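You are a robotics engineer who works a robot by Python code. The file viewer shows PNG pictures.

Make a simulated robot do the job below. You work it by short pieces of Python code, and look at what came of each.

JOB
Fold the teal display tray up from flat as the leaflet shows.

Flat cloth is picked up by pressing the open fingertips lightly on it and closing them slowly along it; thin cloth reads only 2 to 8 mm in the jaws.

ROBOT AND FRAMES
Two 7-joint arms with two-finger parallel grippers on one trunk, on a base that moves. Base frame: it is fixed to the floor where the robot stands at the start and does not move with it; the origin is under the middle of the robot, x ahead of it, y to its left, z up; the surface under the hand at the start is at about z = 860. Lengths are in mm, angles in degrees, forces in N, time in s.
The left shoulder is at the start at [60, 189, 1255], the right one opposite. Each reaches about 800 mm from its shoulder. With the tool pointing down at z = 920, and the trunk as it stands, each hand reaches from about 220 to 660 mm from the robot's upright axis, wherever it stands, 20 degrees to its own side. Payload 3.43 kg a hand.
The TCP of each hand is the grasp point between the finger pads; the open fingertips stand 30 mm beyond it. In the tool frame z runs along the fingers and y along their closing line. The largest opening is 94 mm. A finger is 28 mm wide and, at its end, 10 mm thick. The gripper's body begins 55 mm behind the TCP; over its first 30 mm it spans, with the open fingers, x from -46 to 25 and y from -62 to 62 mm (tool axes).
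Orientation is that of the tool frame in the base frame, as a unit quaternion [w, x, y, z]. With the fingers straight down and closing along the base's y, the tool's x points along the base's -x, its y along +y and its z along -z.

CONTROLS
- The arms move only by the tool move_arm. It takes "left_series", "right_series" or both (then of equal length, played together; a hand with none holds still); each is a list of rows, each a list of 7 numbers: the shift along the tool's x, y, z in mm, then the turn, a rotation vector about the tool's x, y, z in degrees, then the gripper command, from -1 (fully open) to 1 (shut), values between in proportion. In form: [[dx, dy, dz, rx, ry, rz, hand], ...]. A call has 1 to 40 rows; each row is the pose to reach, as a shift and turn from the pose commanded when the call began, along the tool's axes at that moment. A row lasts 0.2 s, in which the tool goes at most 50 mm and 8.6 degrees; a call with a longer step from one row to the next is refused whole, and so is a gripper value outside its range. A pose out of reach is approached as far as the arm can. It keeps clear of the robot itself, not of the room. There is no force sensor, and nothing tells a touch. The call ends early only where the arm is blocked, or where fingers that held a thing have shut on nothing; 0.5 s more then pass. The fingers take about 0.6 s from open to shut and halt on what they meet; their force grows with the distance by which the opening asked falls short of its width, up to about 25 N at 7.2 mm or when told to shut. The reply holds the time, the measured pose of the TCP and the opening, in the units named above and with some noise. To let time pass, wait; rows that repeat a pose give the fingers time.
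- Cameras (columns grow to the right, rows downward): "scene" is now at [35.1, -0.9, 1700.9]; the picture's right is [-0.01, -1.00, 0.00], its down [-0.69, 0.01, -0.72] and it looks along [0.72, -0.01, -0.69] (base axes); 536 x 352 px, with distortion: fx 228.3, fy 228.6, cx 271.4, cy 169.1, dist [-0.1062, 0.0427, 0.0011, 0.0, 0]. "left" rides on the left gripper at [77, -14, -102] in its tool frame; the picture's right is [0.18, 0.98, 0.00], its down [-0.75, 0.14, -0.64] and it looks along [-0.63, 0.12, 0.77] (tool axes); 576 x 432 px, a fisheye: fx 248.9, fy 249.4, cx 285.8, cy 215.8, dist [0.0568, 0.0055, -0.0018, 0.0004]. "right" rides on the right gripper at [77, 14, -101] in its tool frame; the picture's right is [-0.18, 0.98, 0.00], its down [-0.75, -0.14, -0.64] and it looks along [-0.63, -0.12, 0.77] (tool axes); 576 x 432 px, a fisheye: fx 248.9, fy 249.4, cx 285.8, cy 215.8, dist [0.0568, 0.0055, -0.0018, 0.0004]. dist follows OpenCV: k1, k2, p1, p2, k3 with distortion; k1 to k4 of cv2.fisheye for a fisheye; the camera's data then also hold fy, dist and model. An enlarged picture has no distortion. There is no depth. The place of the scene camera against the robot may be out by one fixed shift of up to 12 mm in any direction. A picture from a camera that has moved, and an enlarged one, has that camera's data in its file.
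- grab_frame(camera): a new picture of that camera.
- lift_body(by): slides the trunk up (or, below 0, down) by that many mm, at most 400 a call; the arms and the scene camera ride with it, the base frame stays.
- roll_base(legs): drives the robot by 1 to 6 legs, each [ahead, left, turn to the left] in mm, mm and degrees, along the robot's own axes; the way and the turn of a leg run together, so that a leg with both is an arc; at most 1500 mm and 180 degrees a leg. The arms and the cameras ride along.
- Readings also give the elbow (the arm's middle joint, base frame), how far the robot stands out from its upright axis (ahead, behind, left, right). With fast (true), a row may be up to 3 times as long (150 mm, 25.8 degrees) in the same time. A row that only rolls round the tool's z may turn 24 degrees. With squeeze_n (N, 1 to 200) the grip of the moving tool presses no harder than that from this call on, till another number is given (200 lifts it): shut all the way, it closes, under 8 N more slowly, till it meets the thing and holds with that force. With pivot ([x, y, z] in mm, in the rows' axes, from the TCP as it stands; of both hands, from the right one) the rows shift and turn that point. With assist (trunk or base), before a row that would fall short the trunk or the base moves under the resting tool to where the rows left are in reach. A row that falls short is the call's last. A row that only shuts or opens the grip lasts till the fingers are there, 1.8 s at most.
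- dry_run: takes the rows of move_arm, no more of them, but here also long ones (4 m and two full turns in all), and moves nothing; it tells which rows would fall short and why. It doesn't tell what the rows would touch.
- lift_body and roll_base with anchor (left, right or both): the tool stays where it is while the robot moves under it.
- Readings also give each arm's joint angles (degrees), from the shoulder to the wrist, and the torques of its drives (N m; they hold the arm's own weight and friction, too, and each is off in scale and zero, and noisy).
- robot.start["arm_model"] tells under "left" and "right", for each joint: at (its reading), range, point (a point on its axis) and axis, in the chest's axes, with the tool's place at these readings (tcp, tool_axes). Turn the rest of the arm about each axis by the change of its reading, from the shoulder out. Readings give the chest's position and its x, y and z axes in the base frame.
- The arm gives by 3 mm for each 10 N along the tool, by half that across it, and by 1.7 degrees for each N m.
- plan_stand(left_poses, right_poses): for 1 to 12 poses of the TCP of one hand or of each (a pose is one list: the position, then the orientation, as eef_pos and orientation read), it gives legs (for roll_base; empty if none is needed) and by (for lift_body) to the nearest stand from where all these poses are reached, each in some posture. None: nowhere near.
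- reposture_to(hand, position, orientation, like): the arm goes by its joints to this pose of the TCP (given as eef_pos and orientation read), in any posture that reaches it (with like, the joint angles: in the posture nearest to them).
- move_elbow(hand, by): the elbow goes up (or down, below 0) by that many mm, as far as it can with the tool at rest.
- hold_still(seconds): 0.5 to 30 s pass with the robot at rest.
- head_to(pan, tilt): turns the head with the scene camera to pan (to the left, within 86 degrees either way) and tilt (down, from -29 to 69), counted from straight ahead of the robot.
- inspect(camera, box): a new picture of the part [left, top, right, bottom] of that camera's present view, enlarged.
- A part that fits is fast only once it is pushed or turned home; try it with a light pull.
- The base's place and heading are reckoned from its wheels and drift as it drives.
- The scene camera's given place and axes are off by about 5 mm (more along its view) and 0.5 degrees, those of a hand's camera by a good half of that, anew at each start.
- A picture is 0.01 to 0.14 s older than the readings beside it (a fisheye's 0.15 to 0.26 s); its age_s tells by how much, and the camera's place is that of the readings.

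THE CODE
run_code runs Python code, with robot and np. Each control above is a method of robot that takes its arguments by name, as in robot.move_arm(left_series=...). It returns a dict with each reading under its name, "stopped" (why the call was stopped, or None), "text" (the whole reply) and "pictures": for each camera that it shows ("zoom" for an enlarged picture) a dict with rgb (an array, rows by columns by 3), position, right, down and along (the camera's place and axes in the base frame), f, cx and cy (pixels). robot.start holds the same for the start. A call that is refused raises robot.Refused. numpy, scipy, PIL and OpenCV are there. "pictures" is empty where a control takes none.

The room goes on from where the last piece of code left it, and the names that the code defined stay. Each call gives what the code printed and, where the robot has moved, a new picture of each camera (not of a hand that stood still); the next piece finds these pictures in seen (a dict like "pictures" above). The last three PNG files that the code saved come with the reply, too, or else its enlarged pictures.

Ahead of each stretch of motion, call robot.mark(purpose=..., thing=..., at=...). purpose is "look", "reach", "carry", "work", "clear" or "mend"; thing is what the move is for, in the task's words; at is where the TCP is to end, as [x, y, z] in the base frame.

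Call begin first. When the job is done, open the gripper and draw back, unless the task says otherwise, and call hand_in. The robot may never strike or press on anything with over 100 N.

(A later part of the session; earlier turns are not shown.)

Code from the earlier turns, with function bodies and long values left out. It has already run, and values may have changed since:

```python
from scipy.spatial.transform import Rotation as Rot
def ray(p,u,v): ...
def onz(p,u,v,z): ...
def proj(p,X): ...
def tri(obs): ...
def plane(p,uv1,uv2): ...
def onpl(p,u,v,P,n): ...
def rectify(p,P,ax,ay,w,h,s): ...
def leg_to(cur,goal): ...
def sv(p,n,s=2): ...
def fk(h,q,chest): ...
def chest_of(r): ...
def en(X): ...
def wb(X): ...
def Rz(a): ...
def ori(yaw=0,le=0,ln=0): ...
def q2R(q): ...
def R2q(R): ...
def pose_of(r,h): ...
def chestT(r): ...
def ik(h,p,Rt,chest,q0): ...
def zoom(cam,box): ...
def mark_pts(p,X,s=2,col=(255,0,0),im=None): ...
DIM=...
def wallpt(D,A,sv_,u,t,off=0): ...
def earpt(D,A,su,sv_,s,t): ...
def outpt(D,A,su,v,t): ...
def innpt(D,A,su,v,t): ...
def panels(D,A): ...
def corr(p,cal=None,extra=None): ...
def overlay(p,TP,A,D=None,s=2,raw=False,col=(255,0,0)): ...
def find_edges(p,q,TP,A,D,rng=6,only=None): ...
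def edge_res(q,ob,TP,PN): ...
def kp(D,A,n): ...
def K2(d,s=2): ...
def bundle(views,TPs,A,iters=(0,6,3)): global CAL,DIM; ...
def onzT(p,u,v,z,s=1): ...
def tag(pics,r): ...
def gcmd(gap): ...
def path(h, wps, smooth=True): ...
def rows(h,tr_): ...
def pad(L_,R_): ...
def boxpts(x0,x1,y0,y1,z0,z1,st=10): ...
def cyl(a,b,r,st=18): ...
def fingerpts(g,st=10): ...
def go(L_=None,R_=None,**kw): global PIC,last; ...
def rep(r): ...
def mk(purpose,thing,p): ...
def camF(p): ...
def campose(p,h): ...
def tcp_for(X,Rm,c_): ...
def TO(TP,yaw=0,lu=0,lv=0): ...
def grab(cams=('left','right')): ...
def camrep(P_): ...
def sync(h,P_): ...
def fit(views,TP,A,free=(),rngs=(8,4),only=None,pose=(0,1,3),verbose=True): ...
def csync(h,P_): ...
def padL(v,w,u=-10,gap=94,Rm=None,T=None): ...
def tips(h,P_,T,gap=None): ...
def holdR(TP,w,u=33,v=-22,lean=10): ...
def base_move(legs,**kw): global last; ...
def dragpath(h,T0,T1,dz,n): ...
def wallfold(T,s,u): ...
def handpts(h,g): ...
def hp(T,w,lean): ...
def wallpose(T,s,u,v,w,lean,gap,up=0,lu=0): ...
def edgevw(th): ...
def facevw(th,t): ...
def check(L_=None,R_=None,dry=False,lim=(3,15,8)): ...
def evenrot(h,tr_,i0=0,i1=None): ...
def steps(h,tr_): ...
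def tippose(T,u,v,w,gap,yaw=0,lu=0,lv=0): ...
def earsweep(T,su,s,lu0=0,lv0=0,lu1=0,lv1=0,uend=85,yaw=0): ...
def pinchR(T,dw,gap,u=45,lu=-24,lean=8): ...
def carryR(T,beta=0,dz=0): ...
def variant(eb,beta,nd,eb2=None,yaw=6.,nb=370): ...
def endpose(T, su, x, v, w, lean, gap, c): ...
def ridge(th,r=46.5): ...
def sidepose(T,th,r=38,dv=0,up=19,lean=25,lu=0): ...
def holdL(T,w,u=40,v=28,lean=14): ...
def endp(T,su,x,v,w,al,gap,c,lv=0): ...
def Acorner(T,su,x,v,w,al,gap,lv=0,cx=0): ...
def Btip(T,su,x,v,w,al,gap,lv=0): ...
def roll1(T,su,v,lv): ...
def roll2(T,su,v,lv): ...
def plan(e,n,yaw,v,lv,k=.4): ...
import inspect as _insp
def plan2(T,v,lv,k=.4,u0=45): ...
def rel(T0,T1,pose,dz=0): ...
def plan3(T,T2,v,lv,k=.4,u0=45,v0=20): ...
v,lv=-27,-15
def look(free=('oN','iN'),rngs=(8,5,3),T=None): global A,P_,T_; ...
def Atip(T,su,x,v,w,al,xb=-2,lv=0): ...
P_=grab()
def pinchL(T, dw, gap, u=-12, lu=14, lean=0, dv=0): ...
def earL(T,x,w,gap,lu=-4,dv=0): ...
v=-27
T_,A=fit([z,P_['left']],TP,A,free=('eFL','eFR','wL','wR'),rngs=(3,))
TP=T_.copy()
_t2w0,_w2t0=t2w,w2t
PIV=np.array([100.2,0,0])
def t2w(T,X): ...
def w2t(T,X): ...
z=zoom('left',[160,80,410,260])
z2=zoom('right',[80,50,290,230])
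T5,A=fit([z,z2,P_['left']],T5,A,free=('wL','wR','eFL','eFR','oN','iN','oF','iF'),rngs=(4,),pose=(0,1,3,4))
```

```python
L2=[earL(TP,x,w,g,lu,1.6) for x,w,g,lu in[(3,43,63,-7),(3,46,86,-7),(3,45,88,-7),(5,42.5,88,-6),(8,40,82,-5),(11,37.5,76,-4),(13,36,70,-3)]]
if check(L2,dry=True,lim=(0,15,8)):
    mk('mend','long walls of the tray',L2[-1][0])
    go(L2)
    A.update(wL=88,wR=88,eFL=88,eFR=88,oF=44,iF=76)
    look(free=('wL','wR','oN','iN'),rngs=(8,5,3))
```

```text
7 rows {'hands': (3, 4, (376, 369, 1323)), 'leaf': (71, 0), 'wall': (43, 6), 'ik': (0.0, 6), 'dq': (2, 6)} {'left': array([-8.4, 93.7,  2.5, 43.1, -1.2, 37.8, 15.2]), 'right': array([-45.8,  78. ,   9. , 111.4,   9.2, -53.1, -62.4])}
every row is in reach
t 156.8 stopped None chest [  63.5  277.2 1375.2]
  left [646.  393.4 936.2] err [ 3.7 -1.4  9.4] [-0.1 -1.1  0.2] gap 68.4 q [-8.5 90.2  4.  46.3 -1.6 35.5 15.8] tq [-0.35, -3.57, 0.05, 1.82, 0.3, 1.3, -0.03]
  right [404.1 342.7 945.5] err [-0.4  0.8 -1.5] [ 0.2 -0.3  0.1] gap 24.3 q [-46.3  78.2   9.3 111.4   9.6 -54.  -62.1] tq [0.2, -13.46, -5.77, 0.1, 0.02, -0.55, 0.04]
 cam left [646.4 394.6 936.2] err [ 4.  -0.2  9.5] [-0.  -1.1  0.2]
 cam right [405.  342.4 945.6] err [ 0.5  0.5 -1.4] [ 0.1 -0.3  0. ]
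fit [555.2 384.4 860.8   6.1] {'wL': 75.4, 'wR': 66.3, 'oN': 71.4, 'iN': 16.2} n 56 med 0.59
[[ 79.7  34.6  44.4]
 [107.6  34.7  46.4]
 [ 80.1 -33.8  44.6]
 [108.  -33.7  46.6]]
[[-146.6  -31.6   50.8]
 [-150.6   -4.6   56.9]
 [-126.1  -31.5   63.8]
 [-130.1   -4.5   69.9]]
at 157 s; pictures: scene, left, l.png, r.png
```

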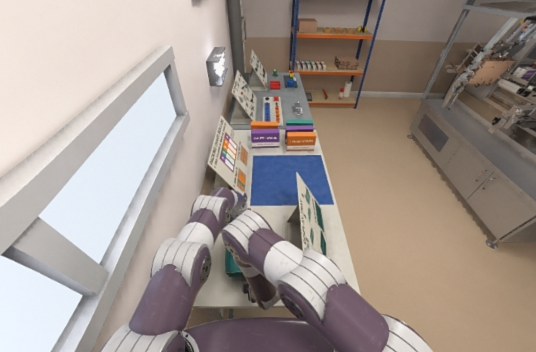

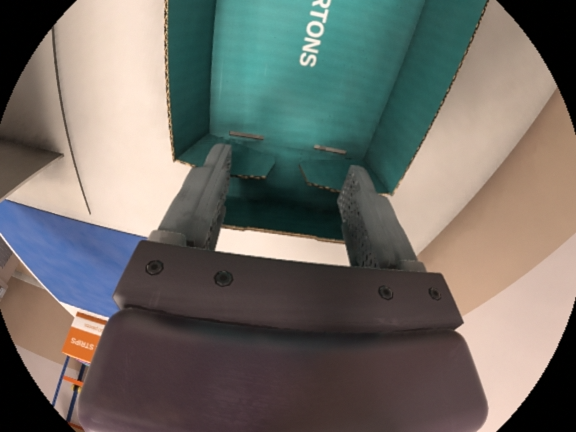

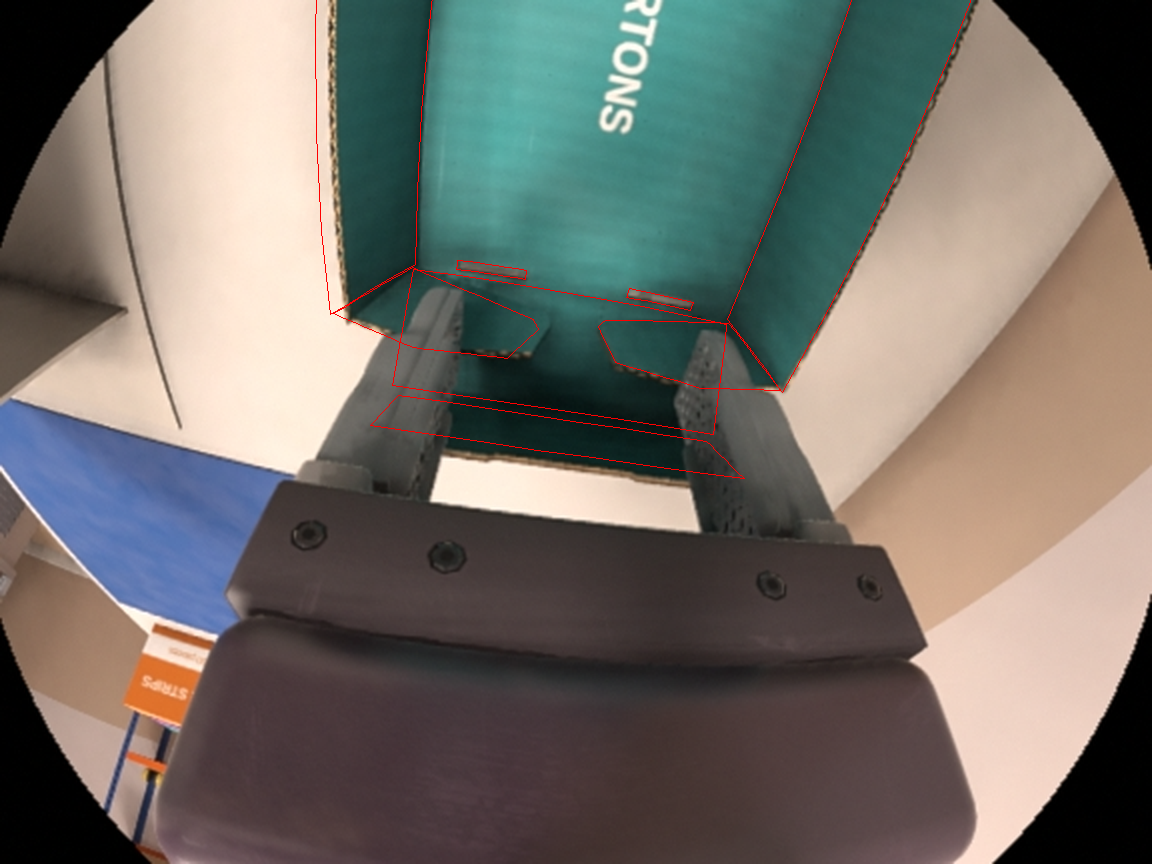

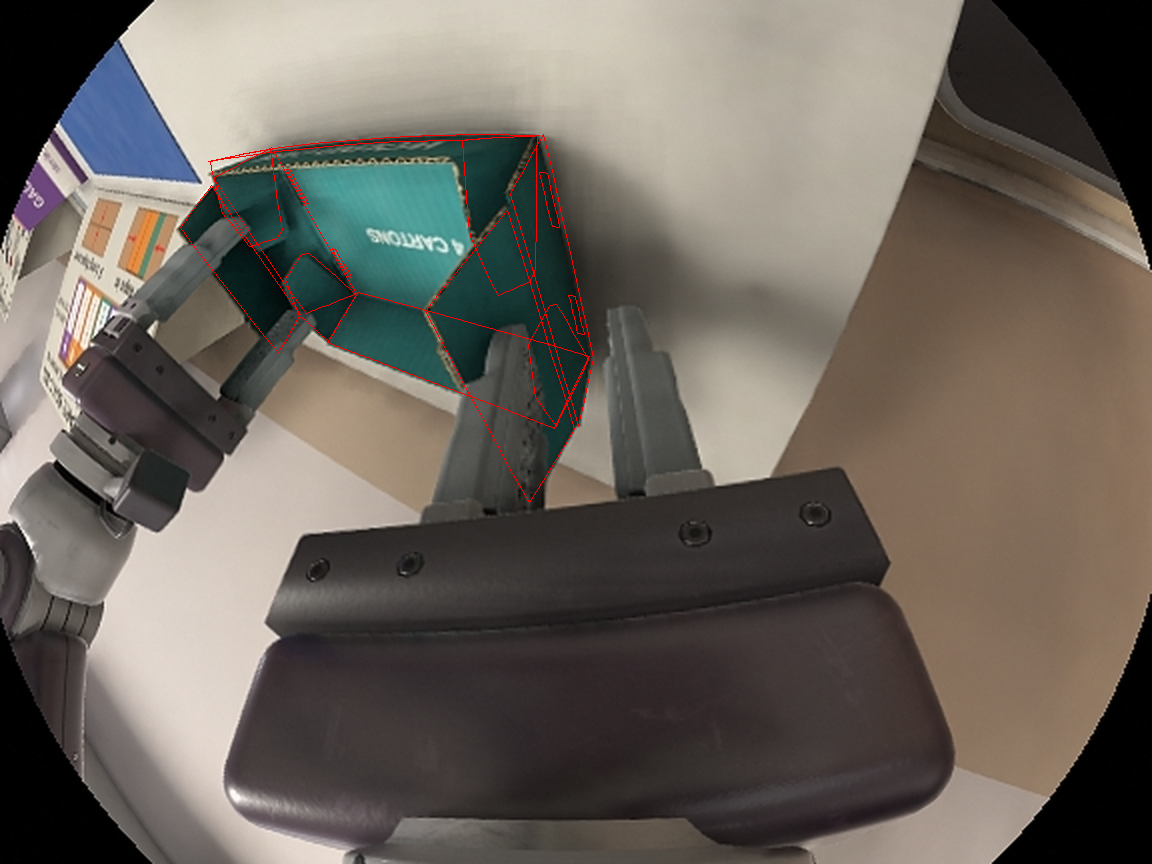

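```python
L2=[earL(TP,x,w,g,lu,1.6) for x,w,g,lu in[(13,37,62,-3),(13.5,37,54,-3),(14,36,49,-3),(14.5,35,45,-3),(14.5,35,45,-3)]]
if check(L2,dry=True,lim=(0,15,8)):
    mk('work','long walls of the tray',L2[-1][0])
    go(L2)
    A.update(wL=89,wR=89,eFL=88,eFR=88,oF=44,iF=76)
    look(free=('wL','wR','oN','iN'),rngs=(6,4,3),T=T_)
```

```text
5 rows {'hands': (4, 0, (375, 368, 1339)), 'leaf': (71, 0), 'wall': (43, 0), 'ik': (0.0, 4), 'dq': (3, 0)} {'left': array([-8.4, 93.5,  2.8, 43.4, -1.2, 37.4, 15.3]), 'right': array([-45.8,  78. ,   9.1, 111.4,   9.2, -53. , -62.4])}
every row is in reach
t 157.8 stopped None chest [  65.3  275.6 1373.9]
  left [642.2 393.  930.1] err [ 1.3 -1.6  4.3] [ 0.2 -0.7  0.1] gap 43.5 q [-8.5 90.6  4.3 46.4 -1.6 35.2 15.8] tq [0.33, -10.37, -4.65, -0.68, 0.01, 0.57, -0.02]
  right [404.8 342.6 945.6] err [ 0.2  0.7 -1.4] [ 0.2 -0.3  0.1] gap 24.3 q [-46.5  78.1   9.3 111.5   9.7 -54.1 -62.1] tq [-0.12, -13.75, -5.64, 0.06, 0.08, -0.61, 0.06]
 cam left [642.1 394.2 930.9] err [ 1.2 -0.5  5.1] [ 0.1 -0.5  0.1]
 cam right [405.6 342.3 945.7] err [ 1.1  0.4 -1.4] [ 0.1 -0.3  0. ]
fit [556.9 384.7 860.8   6.3] {'wL': 92.3, 'wR': 112.2, 'oN': 69.3, 'iN': 19.6} n 37 med 0.5
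[[ 73.6  21.9  39.3]
 [101.5  21.9  41.1]
 [ 73.5 -21.6  39.3]
 [101.5 -21.6  41. ]]
[[-147.8  -31.3   50.8]
 [-151.7   -4.3   57. ]
 [-127.3  -31.3   63.8]
 [-131.2   -4.3   69.9]]
at 158 s; pictures: scene, left, l.png, r.png
```

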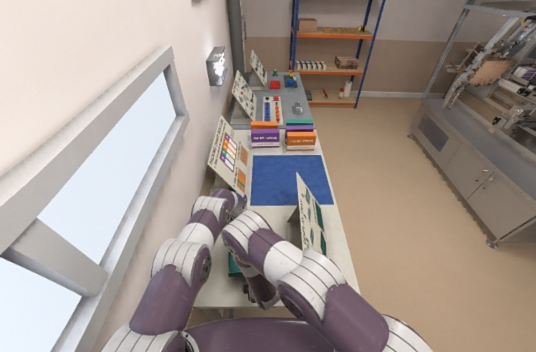

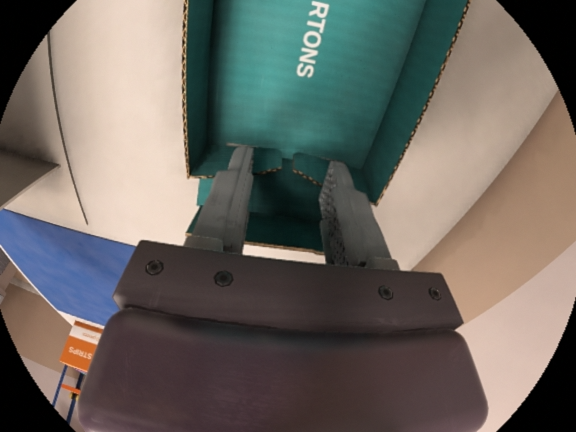

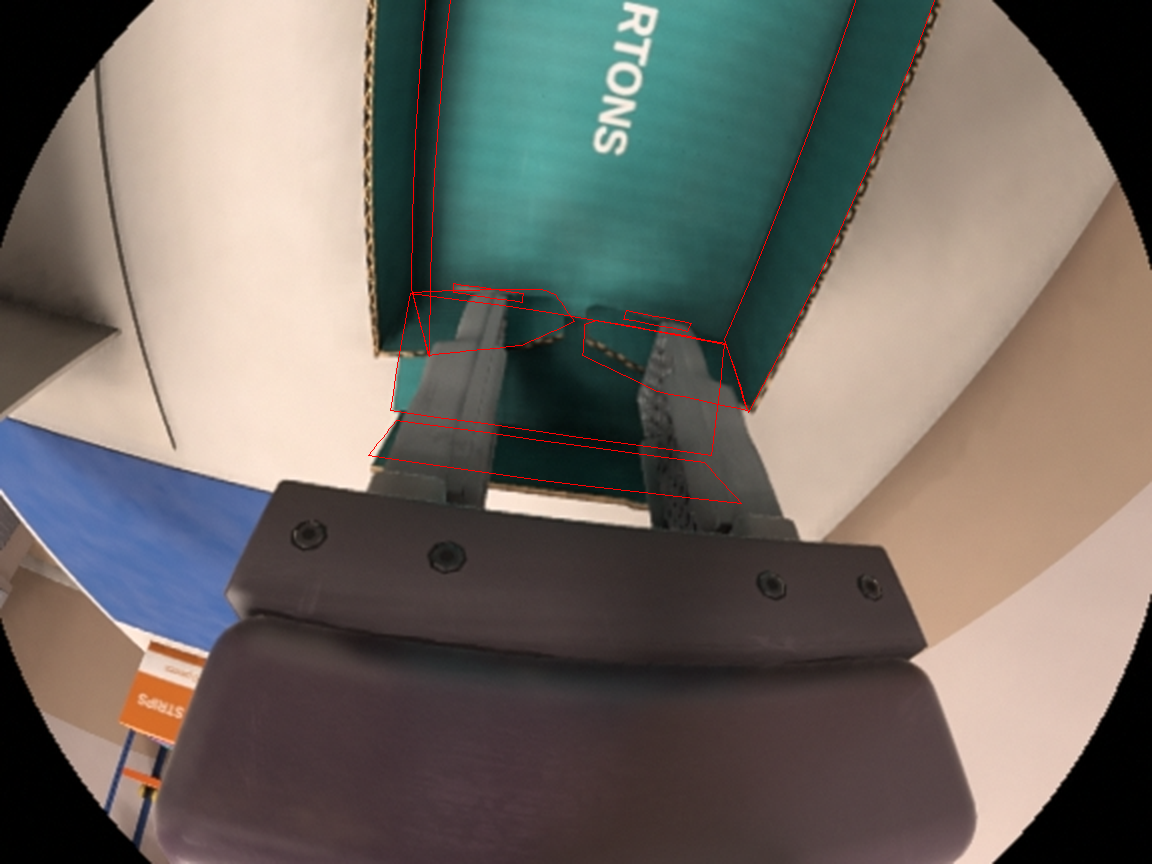

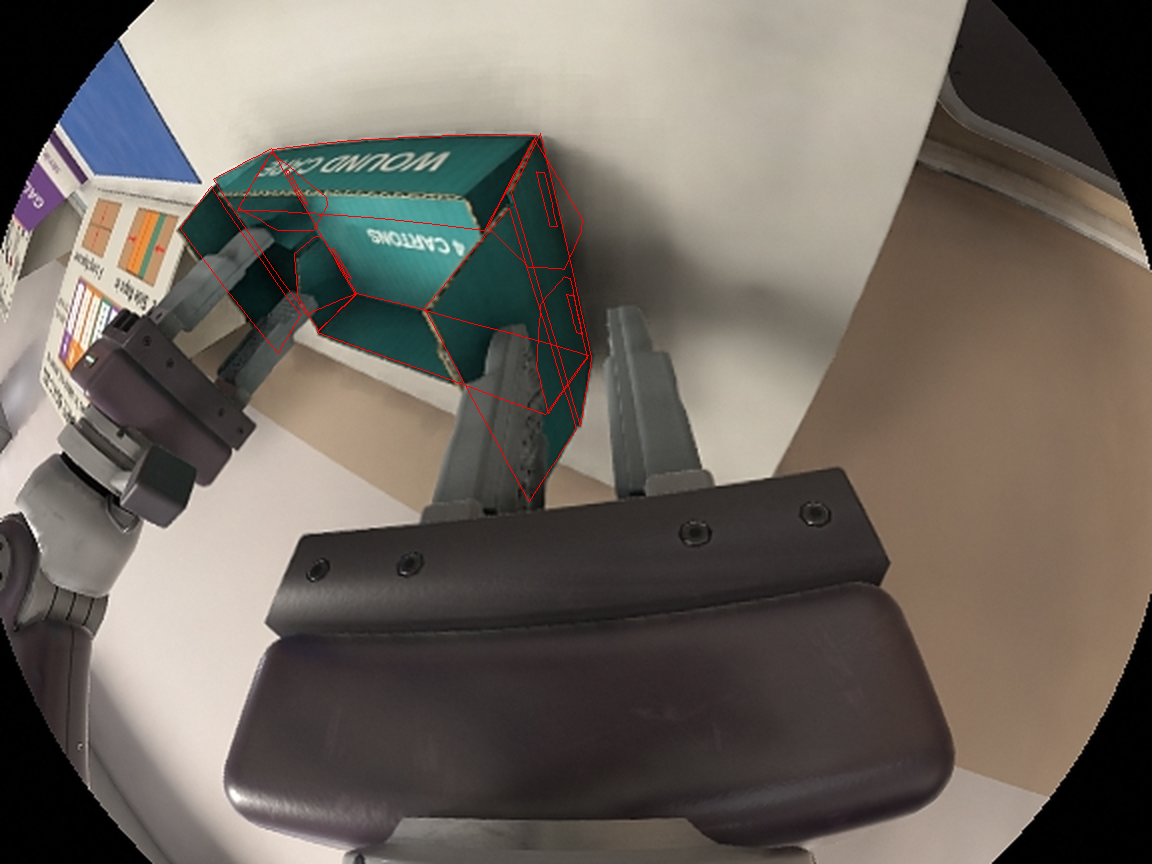

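```python
TP=T_.copy();A.update(wL=92,wR=92,eFL=96,eFR=96)
R1=[Atip(TP,-1,x,v,w,al,xb,lv) for x,w,al,xb in[(-16,72,32,-38),(-7,75,33,-29),(3,75,33,-20),(15,71,34,-10),(28,63.5,33,-4),(34,53.5,29,-2),(35,42,24,-2),(32,31,19,-2)]]
print(steps('right',R1),[round(r[2]) for r in R1])
if check(None,R1,dry=True,lim=(-1,15,8)):
    mk('work','near inner wall of the tray',R1[-1][0])
    go(None,R1)
    P_=grab();camrep(P_);A.update(oN=90,iN=120,eNL=90,eNR=90)
    overlay(P_['left'],TP,A).save('l.png');overlay(P_['right'],TP,A).save('r.png')
```

```text
(np.float64(13.527951178537126), np.float64(5.000000000000007)) [26, 26, 27, 30, 38, 41, 41, 36]
8 rows {'hands': (2, 2, (374, 368, 1321)), 'leaf': (56, 7), 'wall': (45, 0), 'ik': (0.0, 7), 'dq': (7, 7)} {'left': array([-8.3, 92.4,  3.4, 44.6, -1.3, 36.7, 15.2]), 'right': array([-35.5,  83.3,   0.9,  97.2,  -9.5, -25.5, -53.6])}
every row is in reach
t 160.0 stopped None chest [  65.1  275.7 1373.9]
  left [641.3 393.3 930.4] err [ 0.5 -1.3  4.6] [ 0.1 -0.4  0.1] gap 43.3 q [-8.5 90.7  4.3 46.4 -1.5 35.2 15.8] tq [0.04, -9.55, -4.75, -1.09, -0.01, 0.26, -0.01]
  right [463.6 347.7 917.4] err [-1.2 -1.6  1.6] [ 0.3 -0.1 -0. ] gap 36.0 q [-35.2  82.4   2.4  97.4 -10.  -26.5 -53.4] tq [0.1, -14.9, -6.55, -0.92, -0.02, -0.16, 0.09]
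 cam left [641.4 394.1 930.6] err [ 0.6 -0.5  4.8] [ 0.1 -0.5  0.1]
 cam right [464.9 345.9 916.9] err [ 0.1 -3.4  1.1] [ 0.4  0.  -0. ]
at 160 s; pictures: scene, right, l.png, r.png
```

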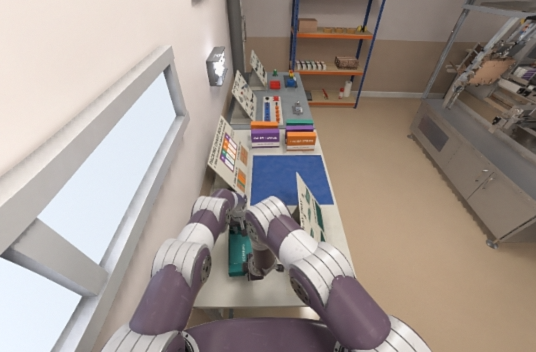

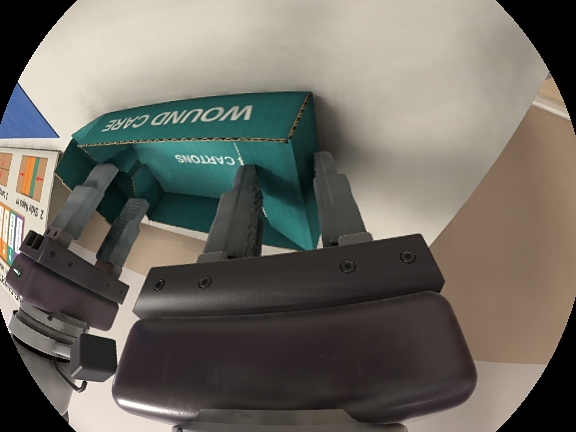

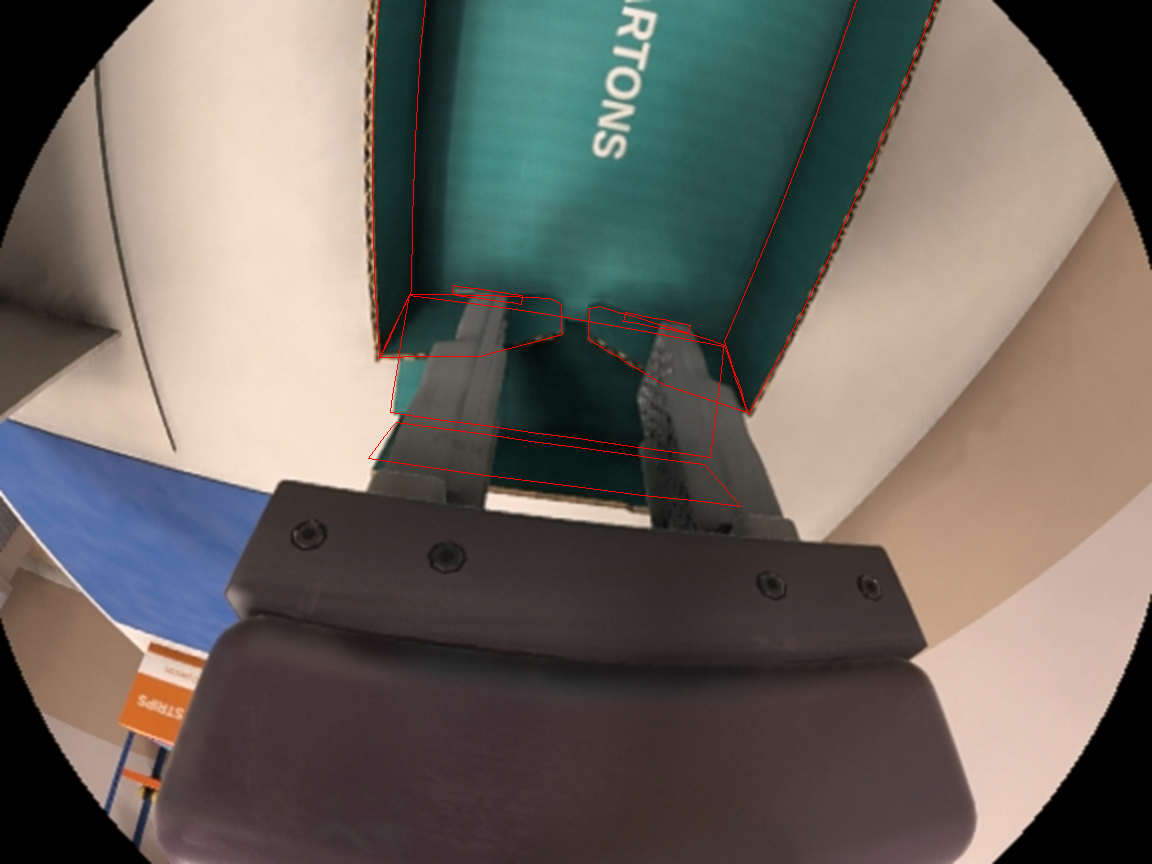

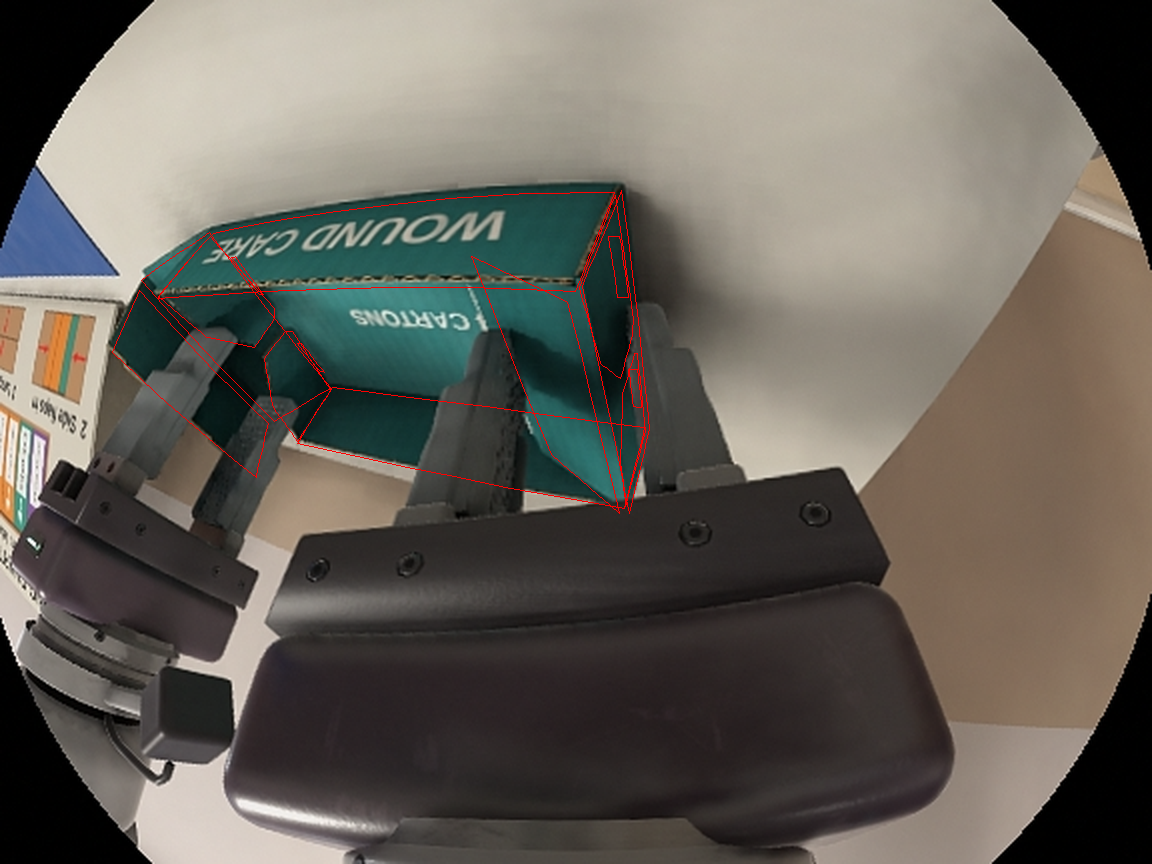

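```python
z=zoom('right',[190,75,370,265]);sv(z,'z',2)
T_,A=fit([P_['left'],P_['right']],TP,A,free=(),rngs=(5,3));print(tips('right',P_,T_))
overlay(z,T_,A).save('r.png')
```

```text
fit [555.5 383.7 860.8   6. ] {} n 22 med 0.95
[[-100.4  -33.7   19.4]
 [-102.9   -6.7   26.4]
 [ -66.4  -33.6   31.1]
 [ -68.8   -6.6   38.1]]
at 160 s; pictures: z.png, r.png
```

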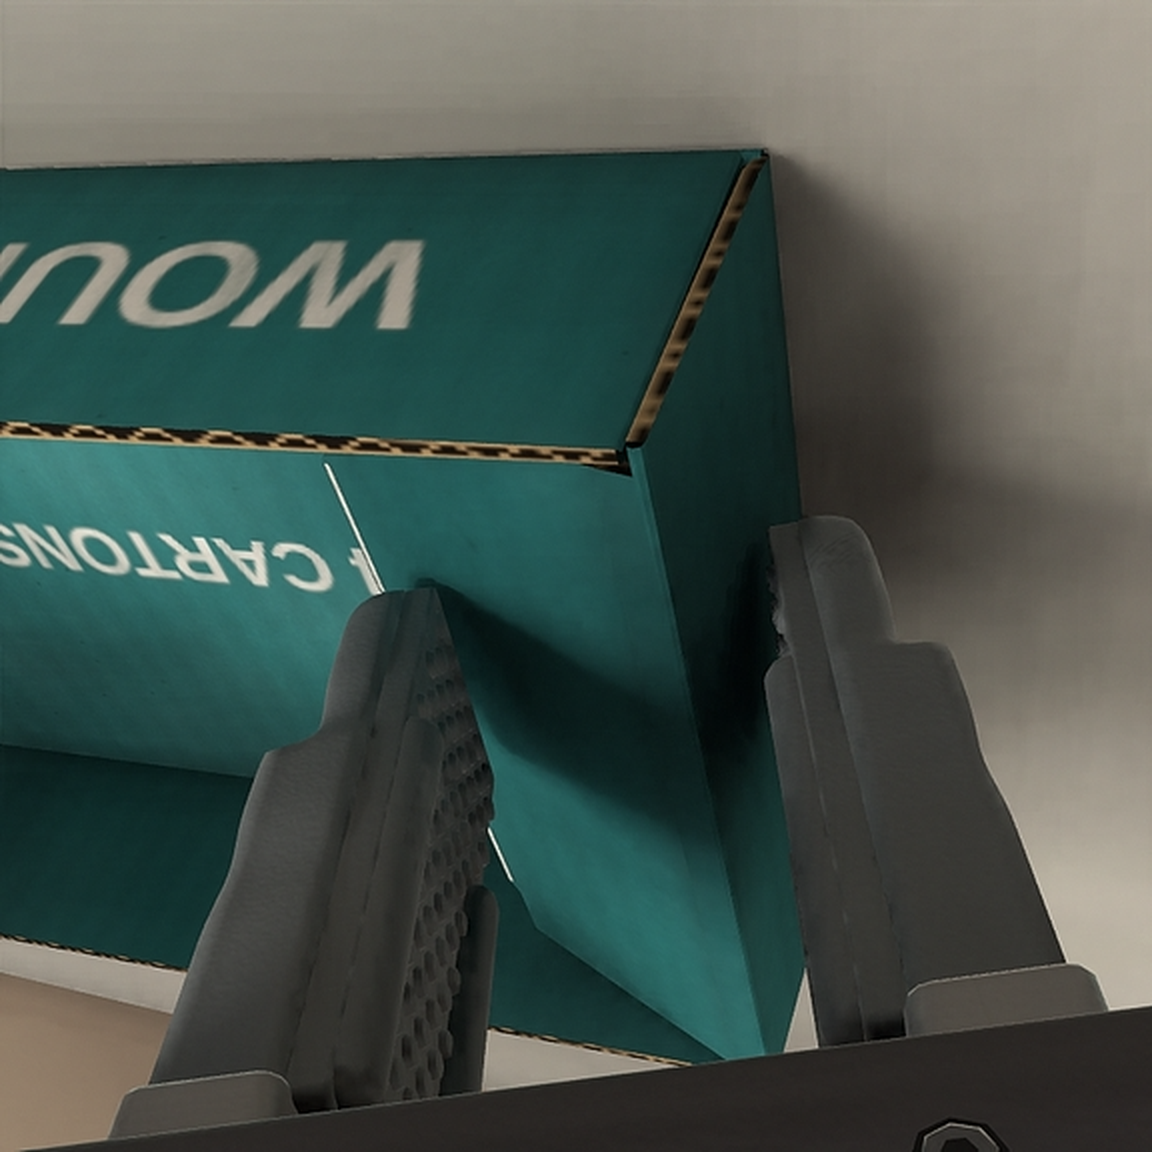

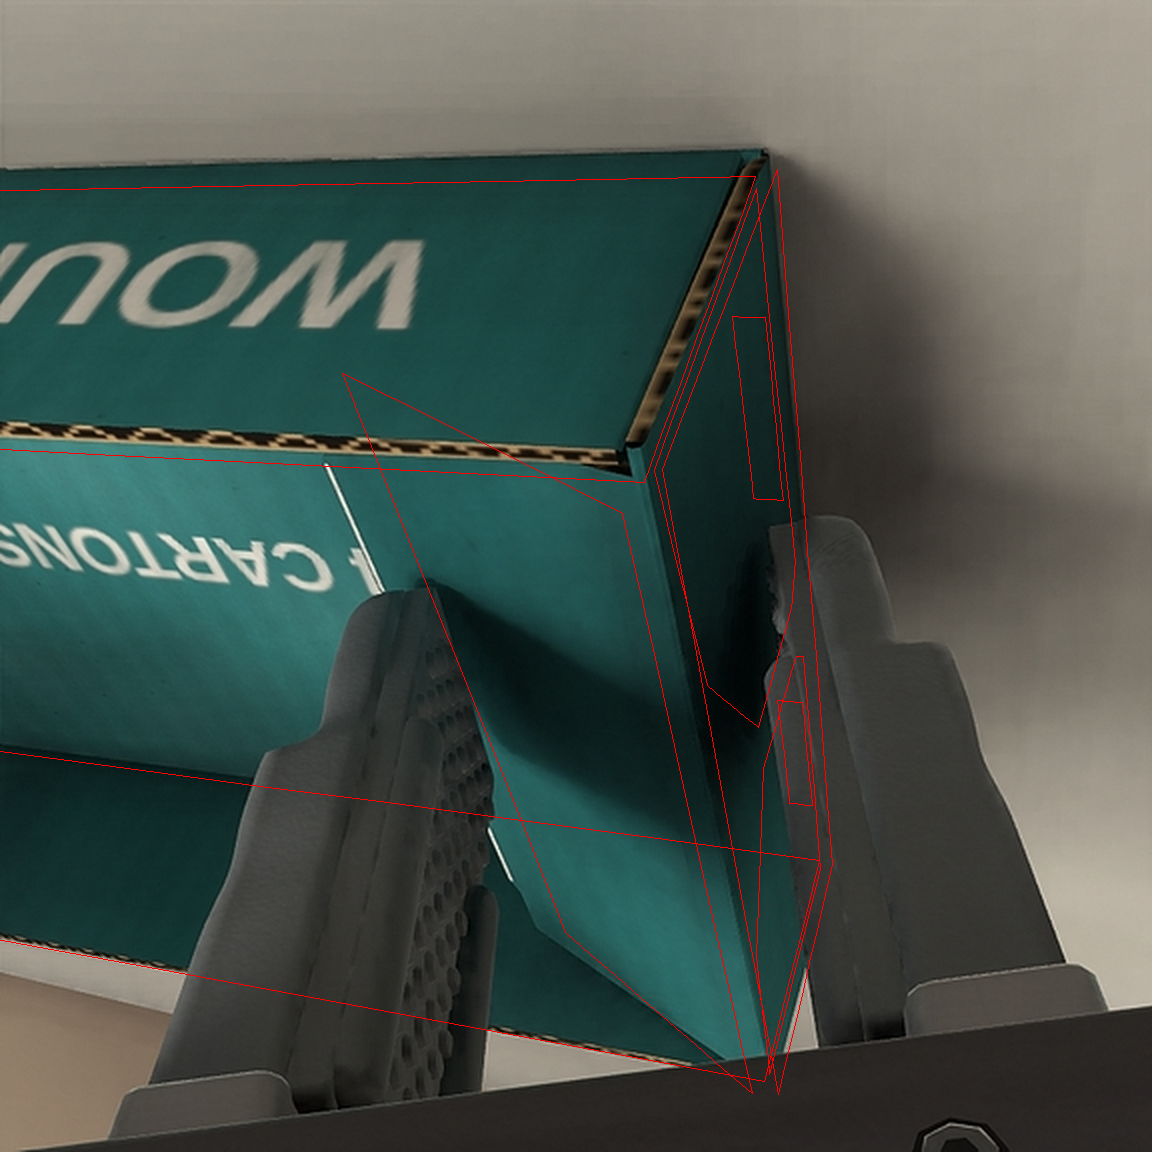

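```python
z['kp']=K2({'cutNR':(750,153),'outNR':(636,447)},2)
Tr,_=fit([z],np.r_[TP[:3],6.3],A,rngs=(0,),pose=(0,1));print(tips('right',P_,Tr))
Tc=Tr.copy();Tc[1]=TP[1]
R1=[Atip(Tc,-1,x,v,w,al,xb,lv) for x,w,al,xb in[(26,25.5,14,-1.5),(20,23,10,-1.5),(15,22.5,6,-1.2),(11.5,22.5,3,-1.2)]]
pf=endp(Tc,-1,2.1,v,23,0,0,[10,0,30],lv);R1+=[pf,pf,pf]
print(steps('right',R1),[round(r[2]) for r in R1])
if check(None,R1,dry=True,lim=(-1,15,8)):
    mk('work','near inner wall of the tray',R1[-1][0])
    r=go(None,R1);print(r['text'][-400:])
    P_=grab();camrep(P_);A.update(oN=90,iN=180);print(tips('right',P_,Tr))
    z=zoom('right',[190,75,370,265]);sv(z,'z',2)
    overlay(P_['left'],TP,A).save('l.png');overlay(P_['right'],Tr,A).save('r.png')
```

```text
fit [557.  382.5 860.8   6.3] {} n 6 med 2.32
[[-102.   -31.8   19.4]
 [-104.3   -4.8   26.4]
 [ -68.   -31.9   31.1]
 [ -70.3   -4.9   38.1]]
(np.float64(2.2928211320543688), np.float64(5.000017629192464)) [28, 22, 16, 13, 0, 0, 0]
7 rows {'hands': (10, 4, (522, 371, 1033)), 'leaf': (55, 0), 'wall': (45, 0), 'ik': (0.0, 6), 'dq': (25, 2)} {'left': array([-8.3, 92.5,  3.4, 44.5, -1.3, 36.7, 15.2]), 'right': array([ -31.1,   89.5,  -11.2,   91.7, -104. ,  -14. ,   40.2])}
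every row is in reach
t 161.5 stopped None chest [  65.5  275.8 1373.9]
  left [641.2 393.5 930.1] err [ 0.3 -1.1  4.3] [ 0.1 -0.3  0.1] gap 43.2 q [-8.5 90.6  4.4 46.5 -1.5 35.2 15.8] tq [0.39, -10.44, -4.86, -0.83, -0.07, -0.09, -0.01]
  right [464.2 351.3 916.4] err [1.9 2.3 1. ] [ 0.3 -1.   0.5] gap 12.3 q [-31.4  89.4 -11.5  92.8 -97.7 -13.3  33.5] tq [-0.1, -14.03, -5.49, 0.12, -0.08, -0.5, 0.24]
0.5, 0.24]
right_elbow: [473.2, -49.4, 1375.9]
right joints allow a turn about the tool's z of: [130.0, -210.0]
trunk travel left (down, up): [-947.0, 43.0]
robot x, y, heading: [222.1, 176.7, -38.6]
stands out: [622.0, 250.0, 267.0, 278.0]
chest position: [223.6, 174.3, 1373.9]
chest axes: [[0.7834, -0.6215, -0.0013], [0.6215, 0.7834, -0.0004], [0.0013, -0.0005, 1.0]]
head pan, tilt: [-0.6, 44.0]
 cam left [641.3 394.2 930.3] err [ 0.5 -0.4  4.5] [ 0.1 -0.4  0.1]
 cam right [464.9 351.6 916.3] err [2.6 2.7 1. ] [ 0.2 -1.   0.5]
[[-100.5  -26.4   22.8]
 [-100.8    0.7   30.1]
 [ -88.2  -26.3   23.1]
 [ -88.5    0.8   30.3]]
at 162 s; pictures: scene, right, z.png, l.png, r.png
```

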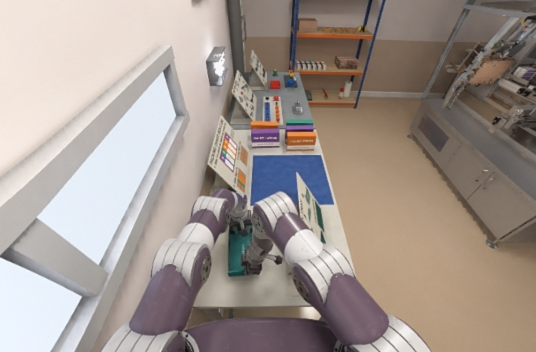

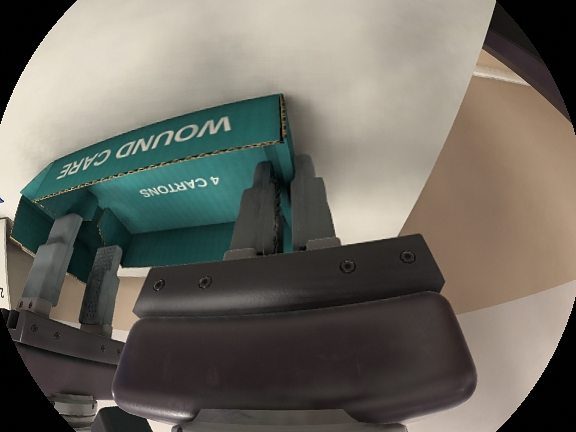

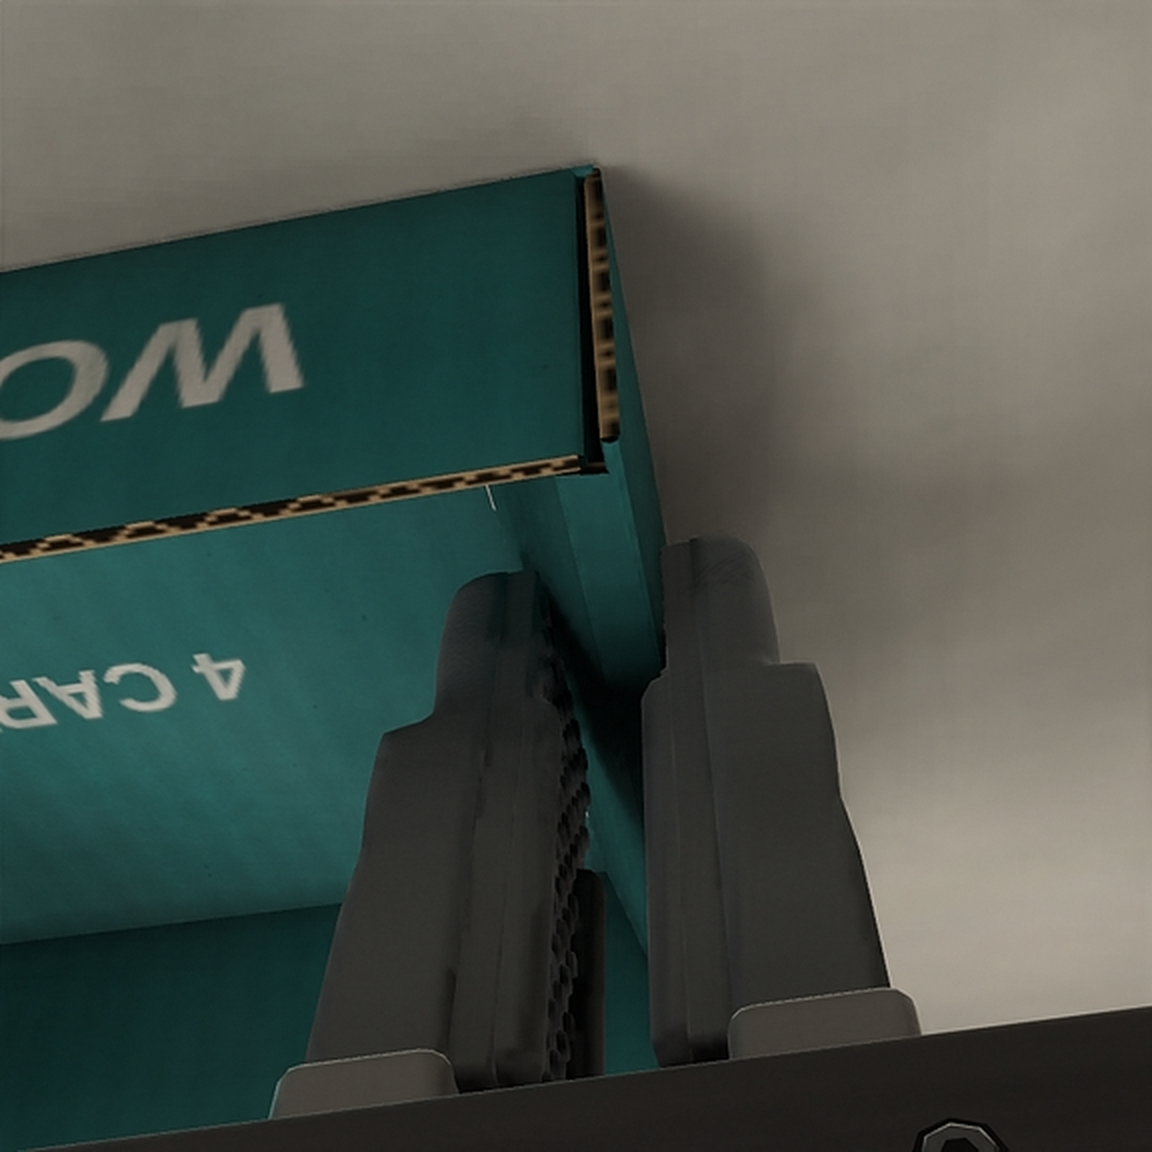

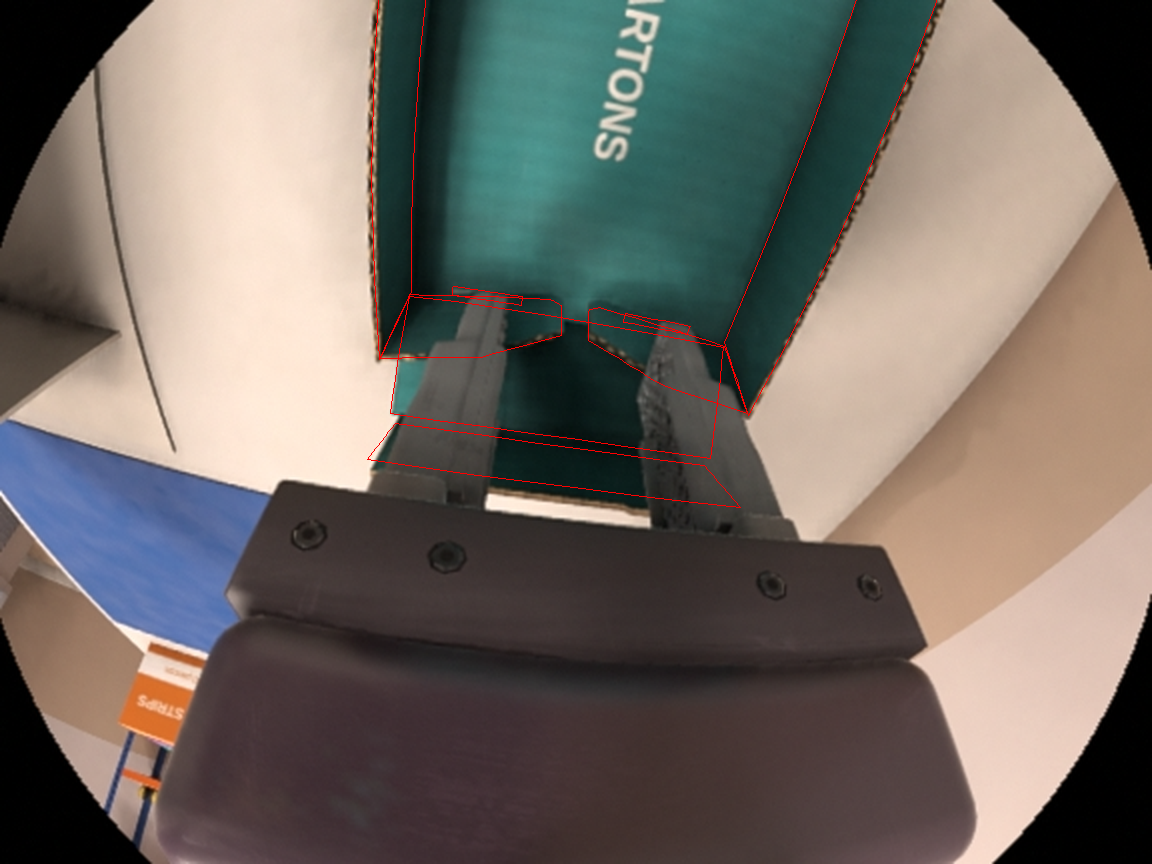

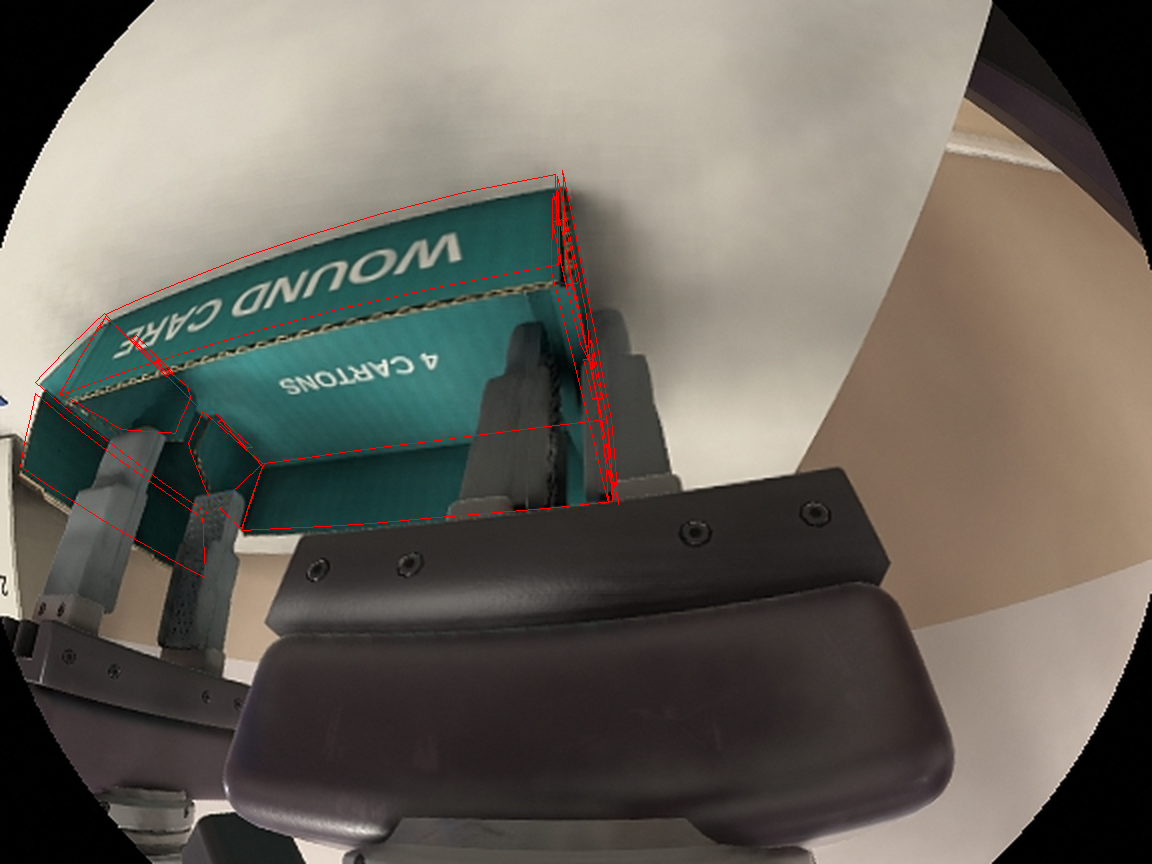

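```python
def bright(im,g=.6): return (255*(im/255.)**g).astype(np.uint8)
z=zoom('right',[240,115,320,195]);z2=zoom('right',[245,180,325,260]);sv(bright(np.hstack([z['rgb'],z2['rgb']])),'z',1.6)
z3=zoom('scene',[215,225,285,295]);sv(z3,'s',2)
```

```text
at 162 s; pictures: z.png, s.png
```

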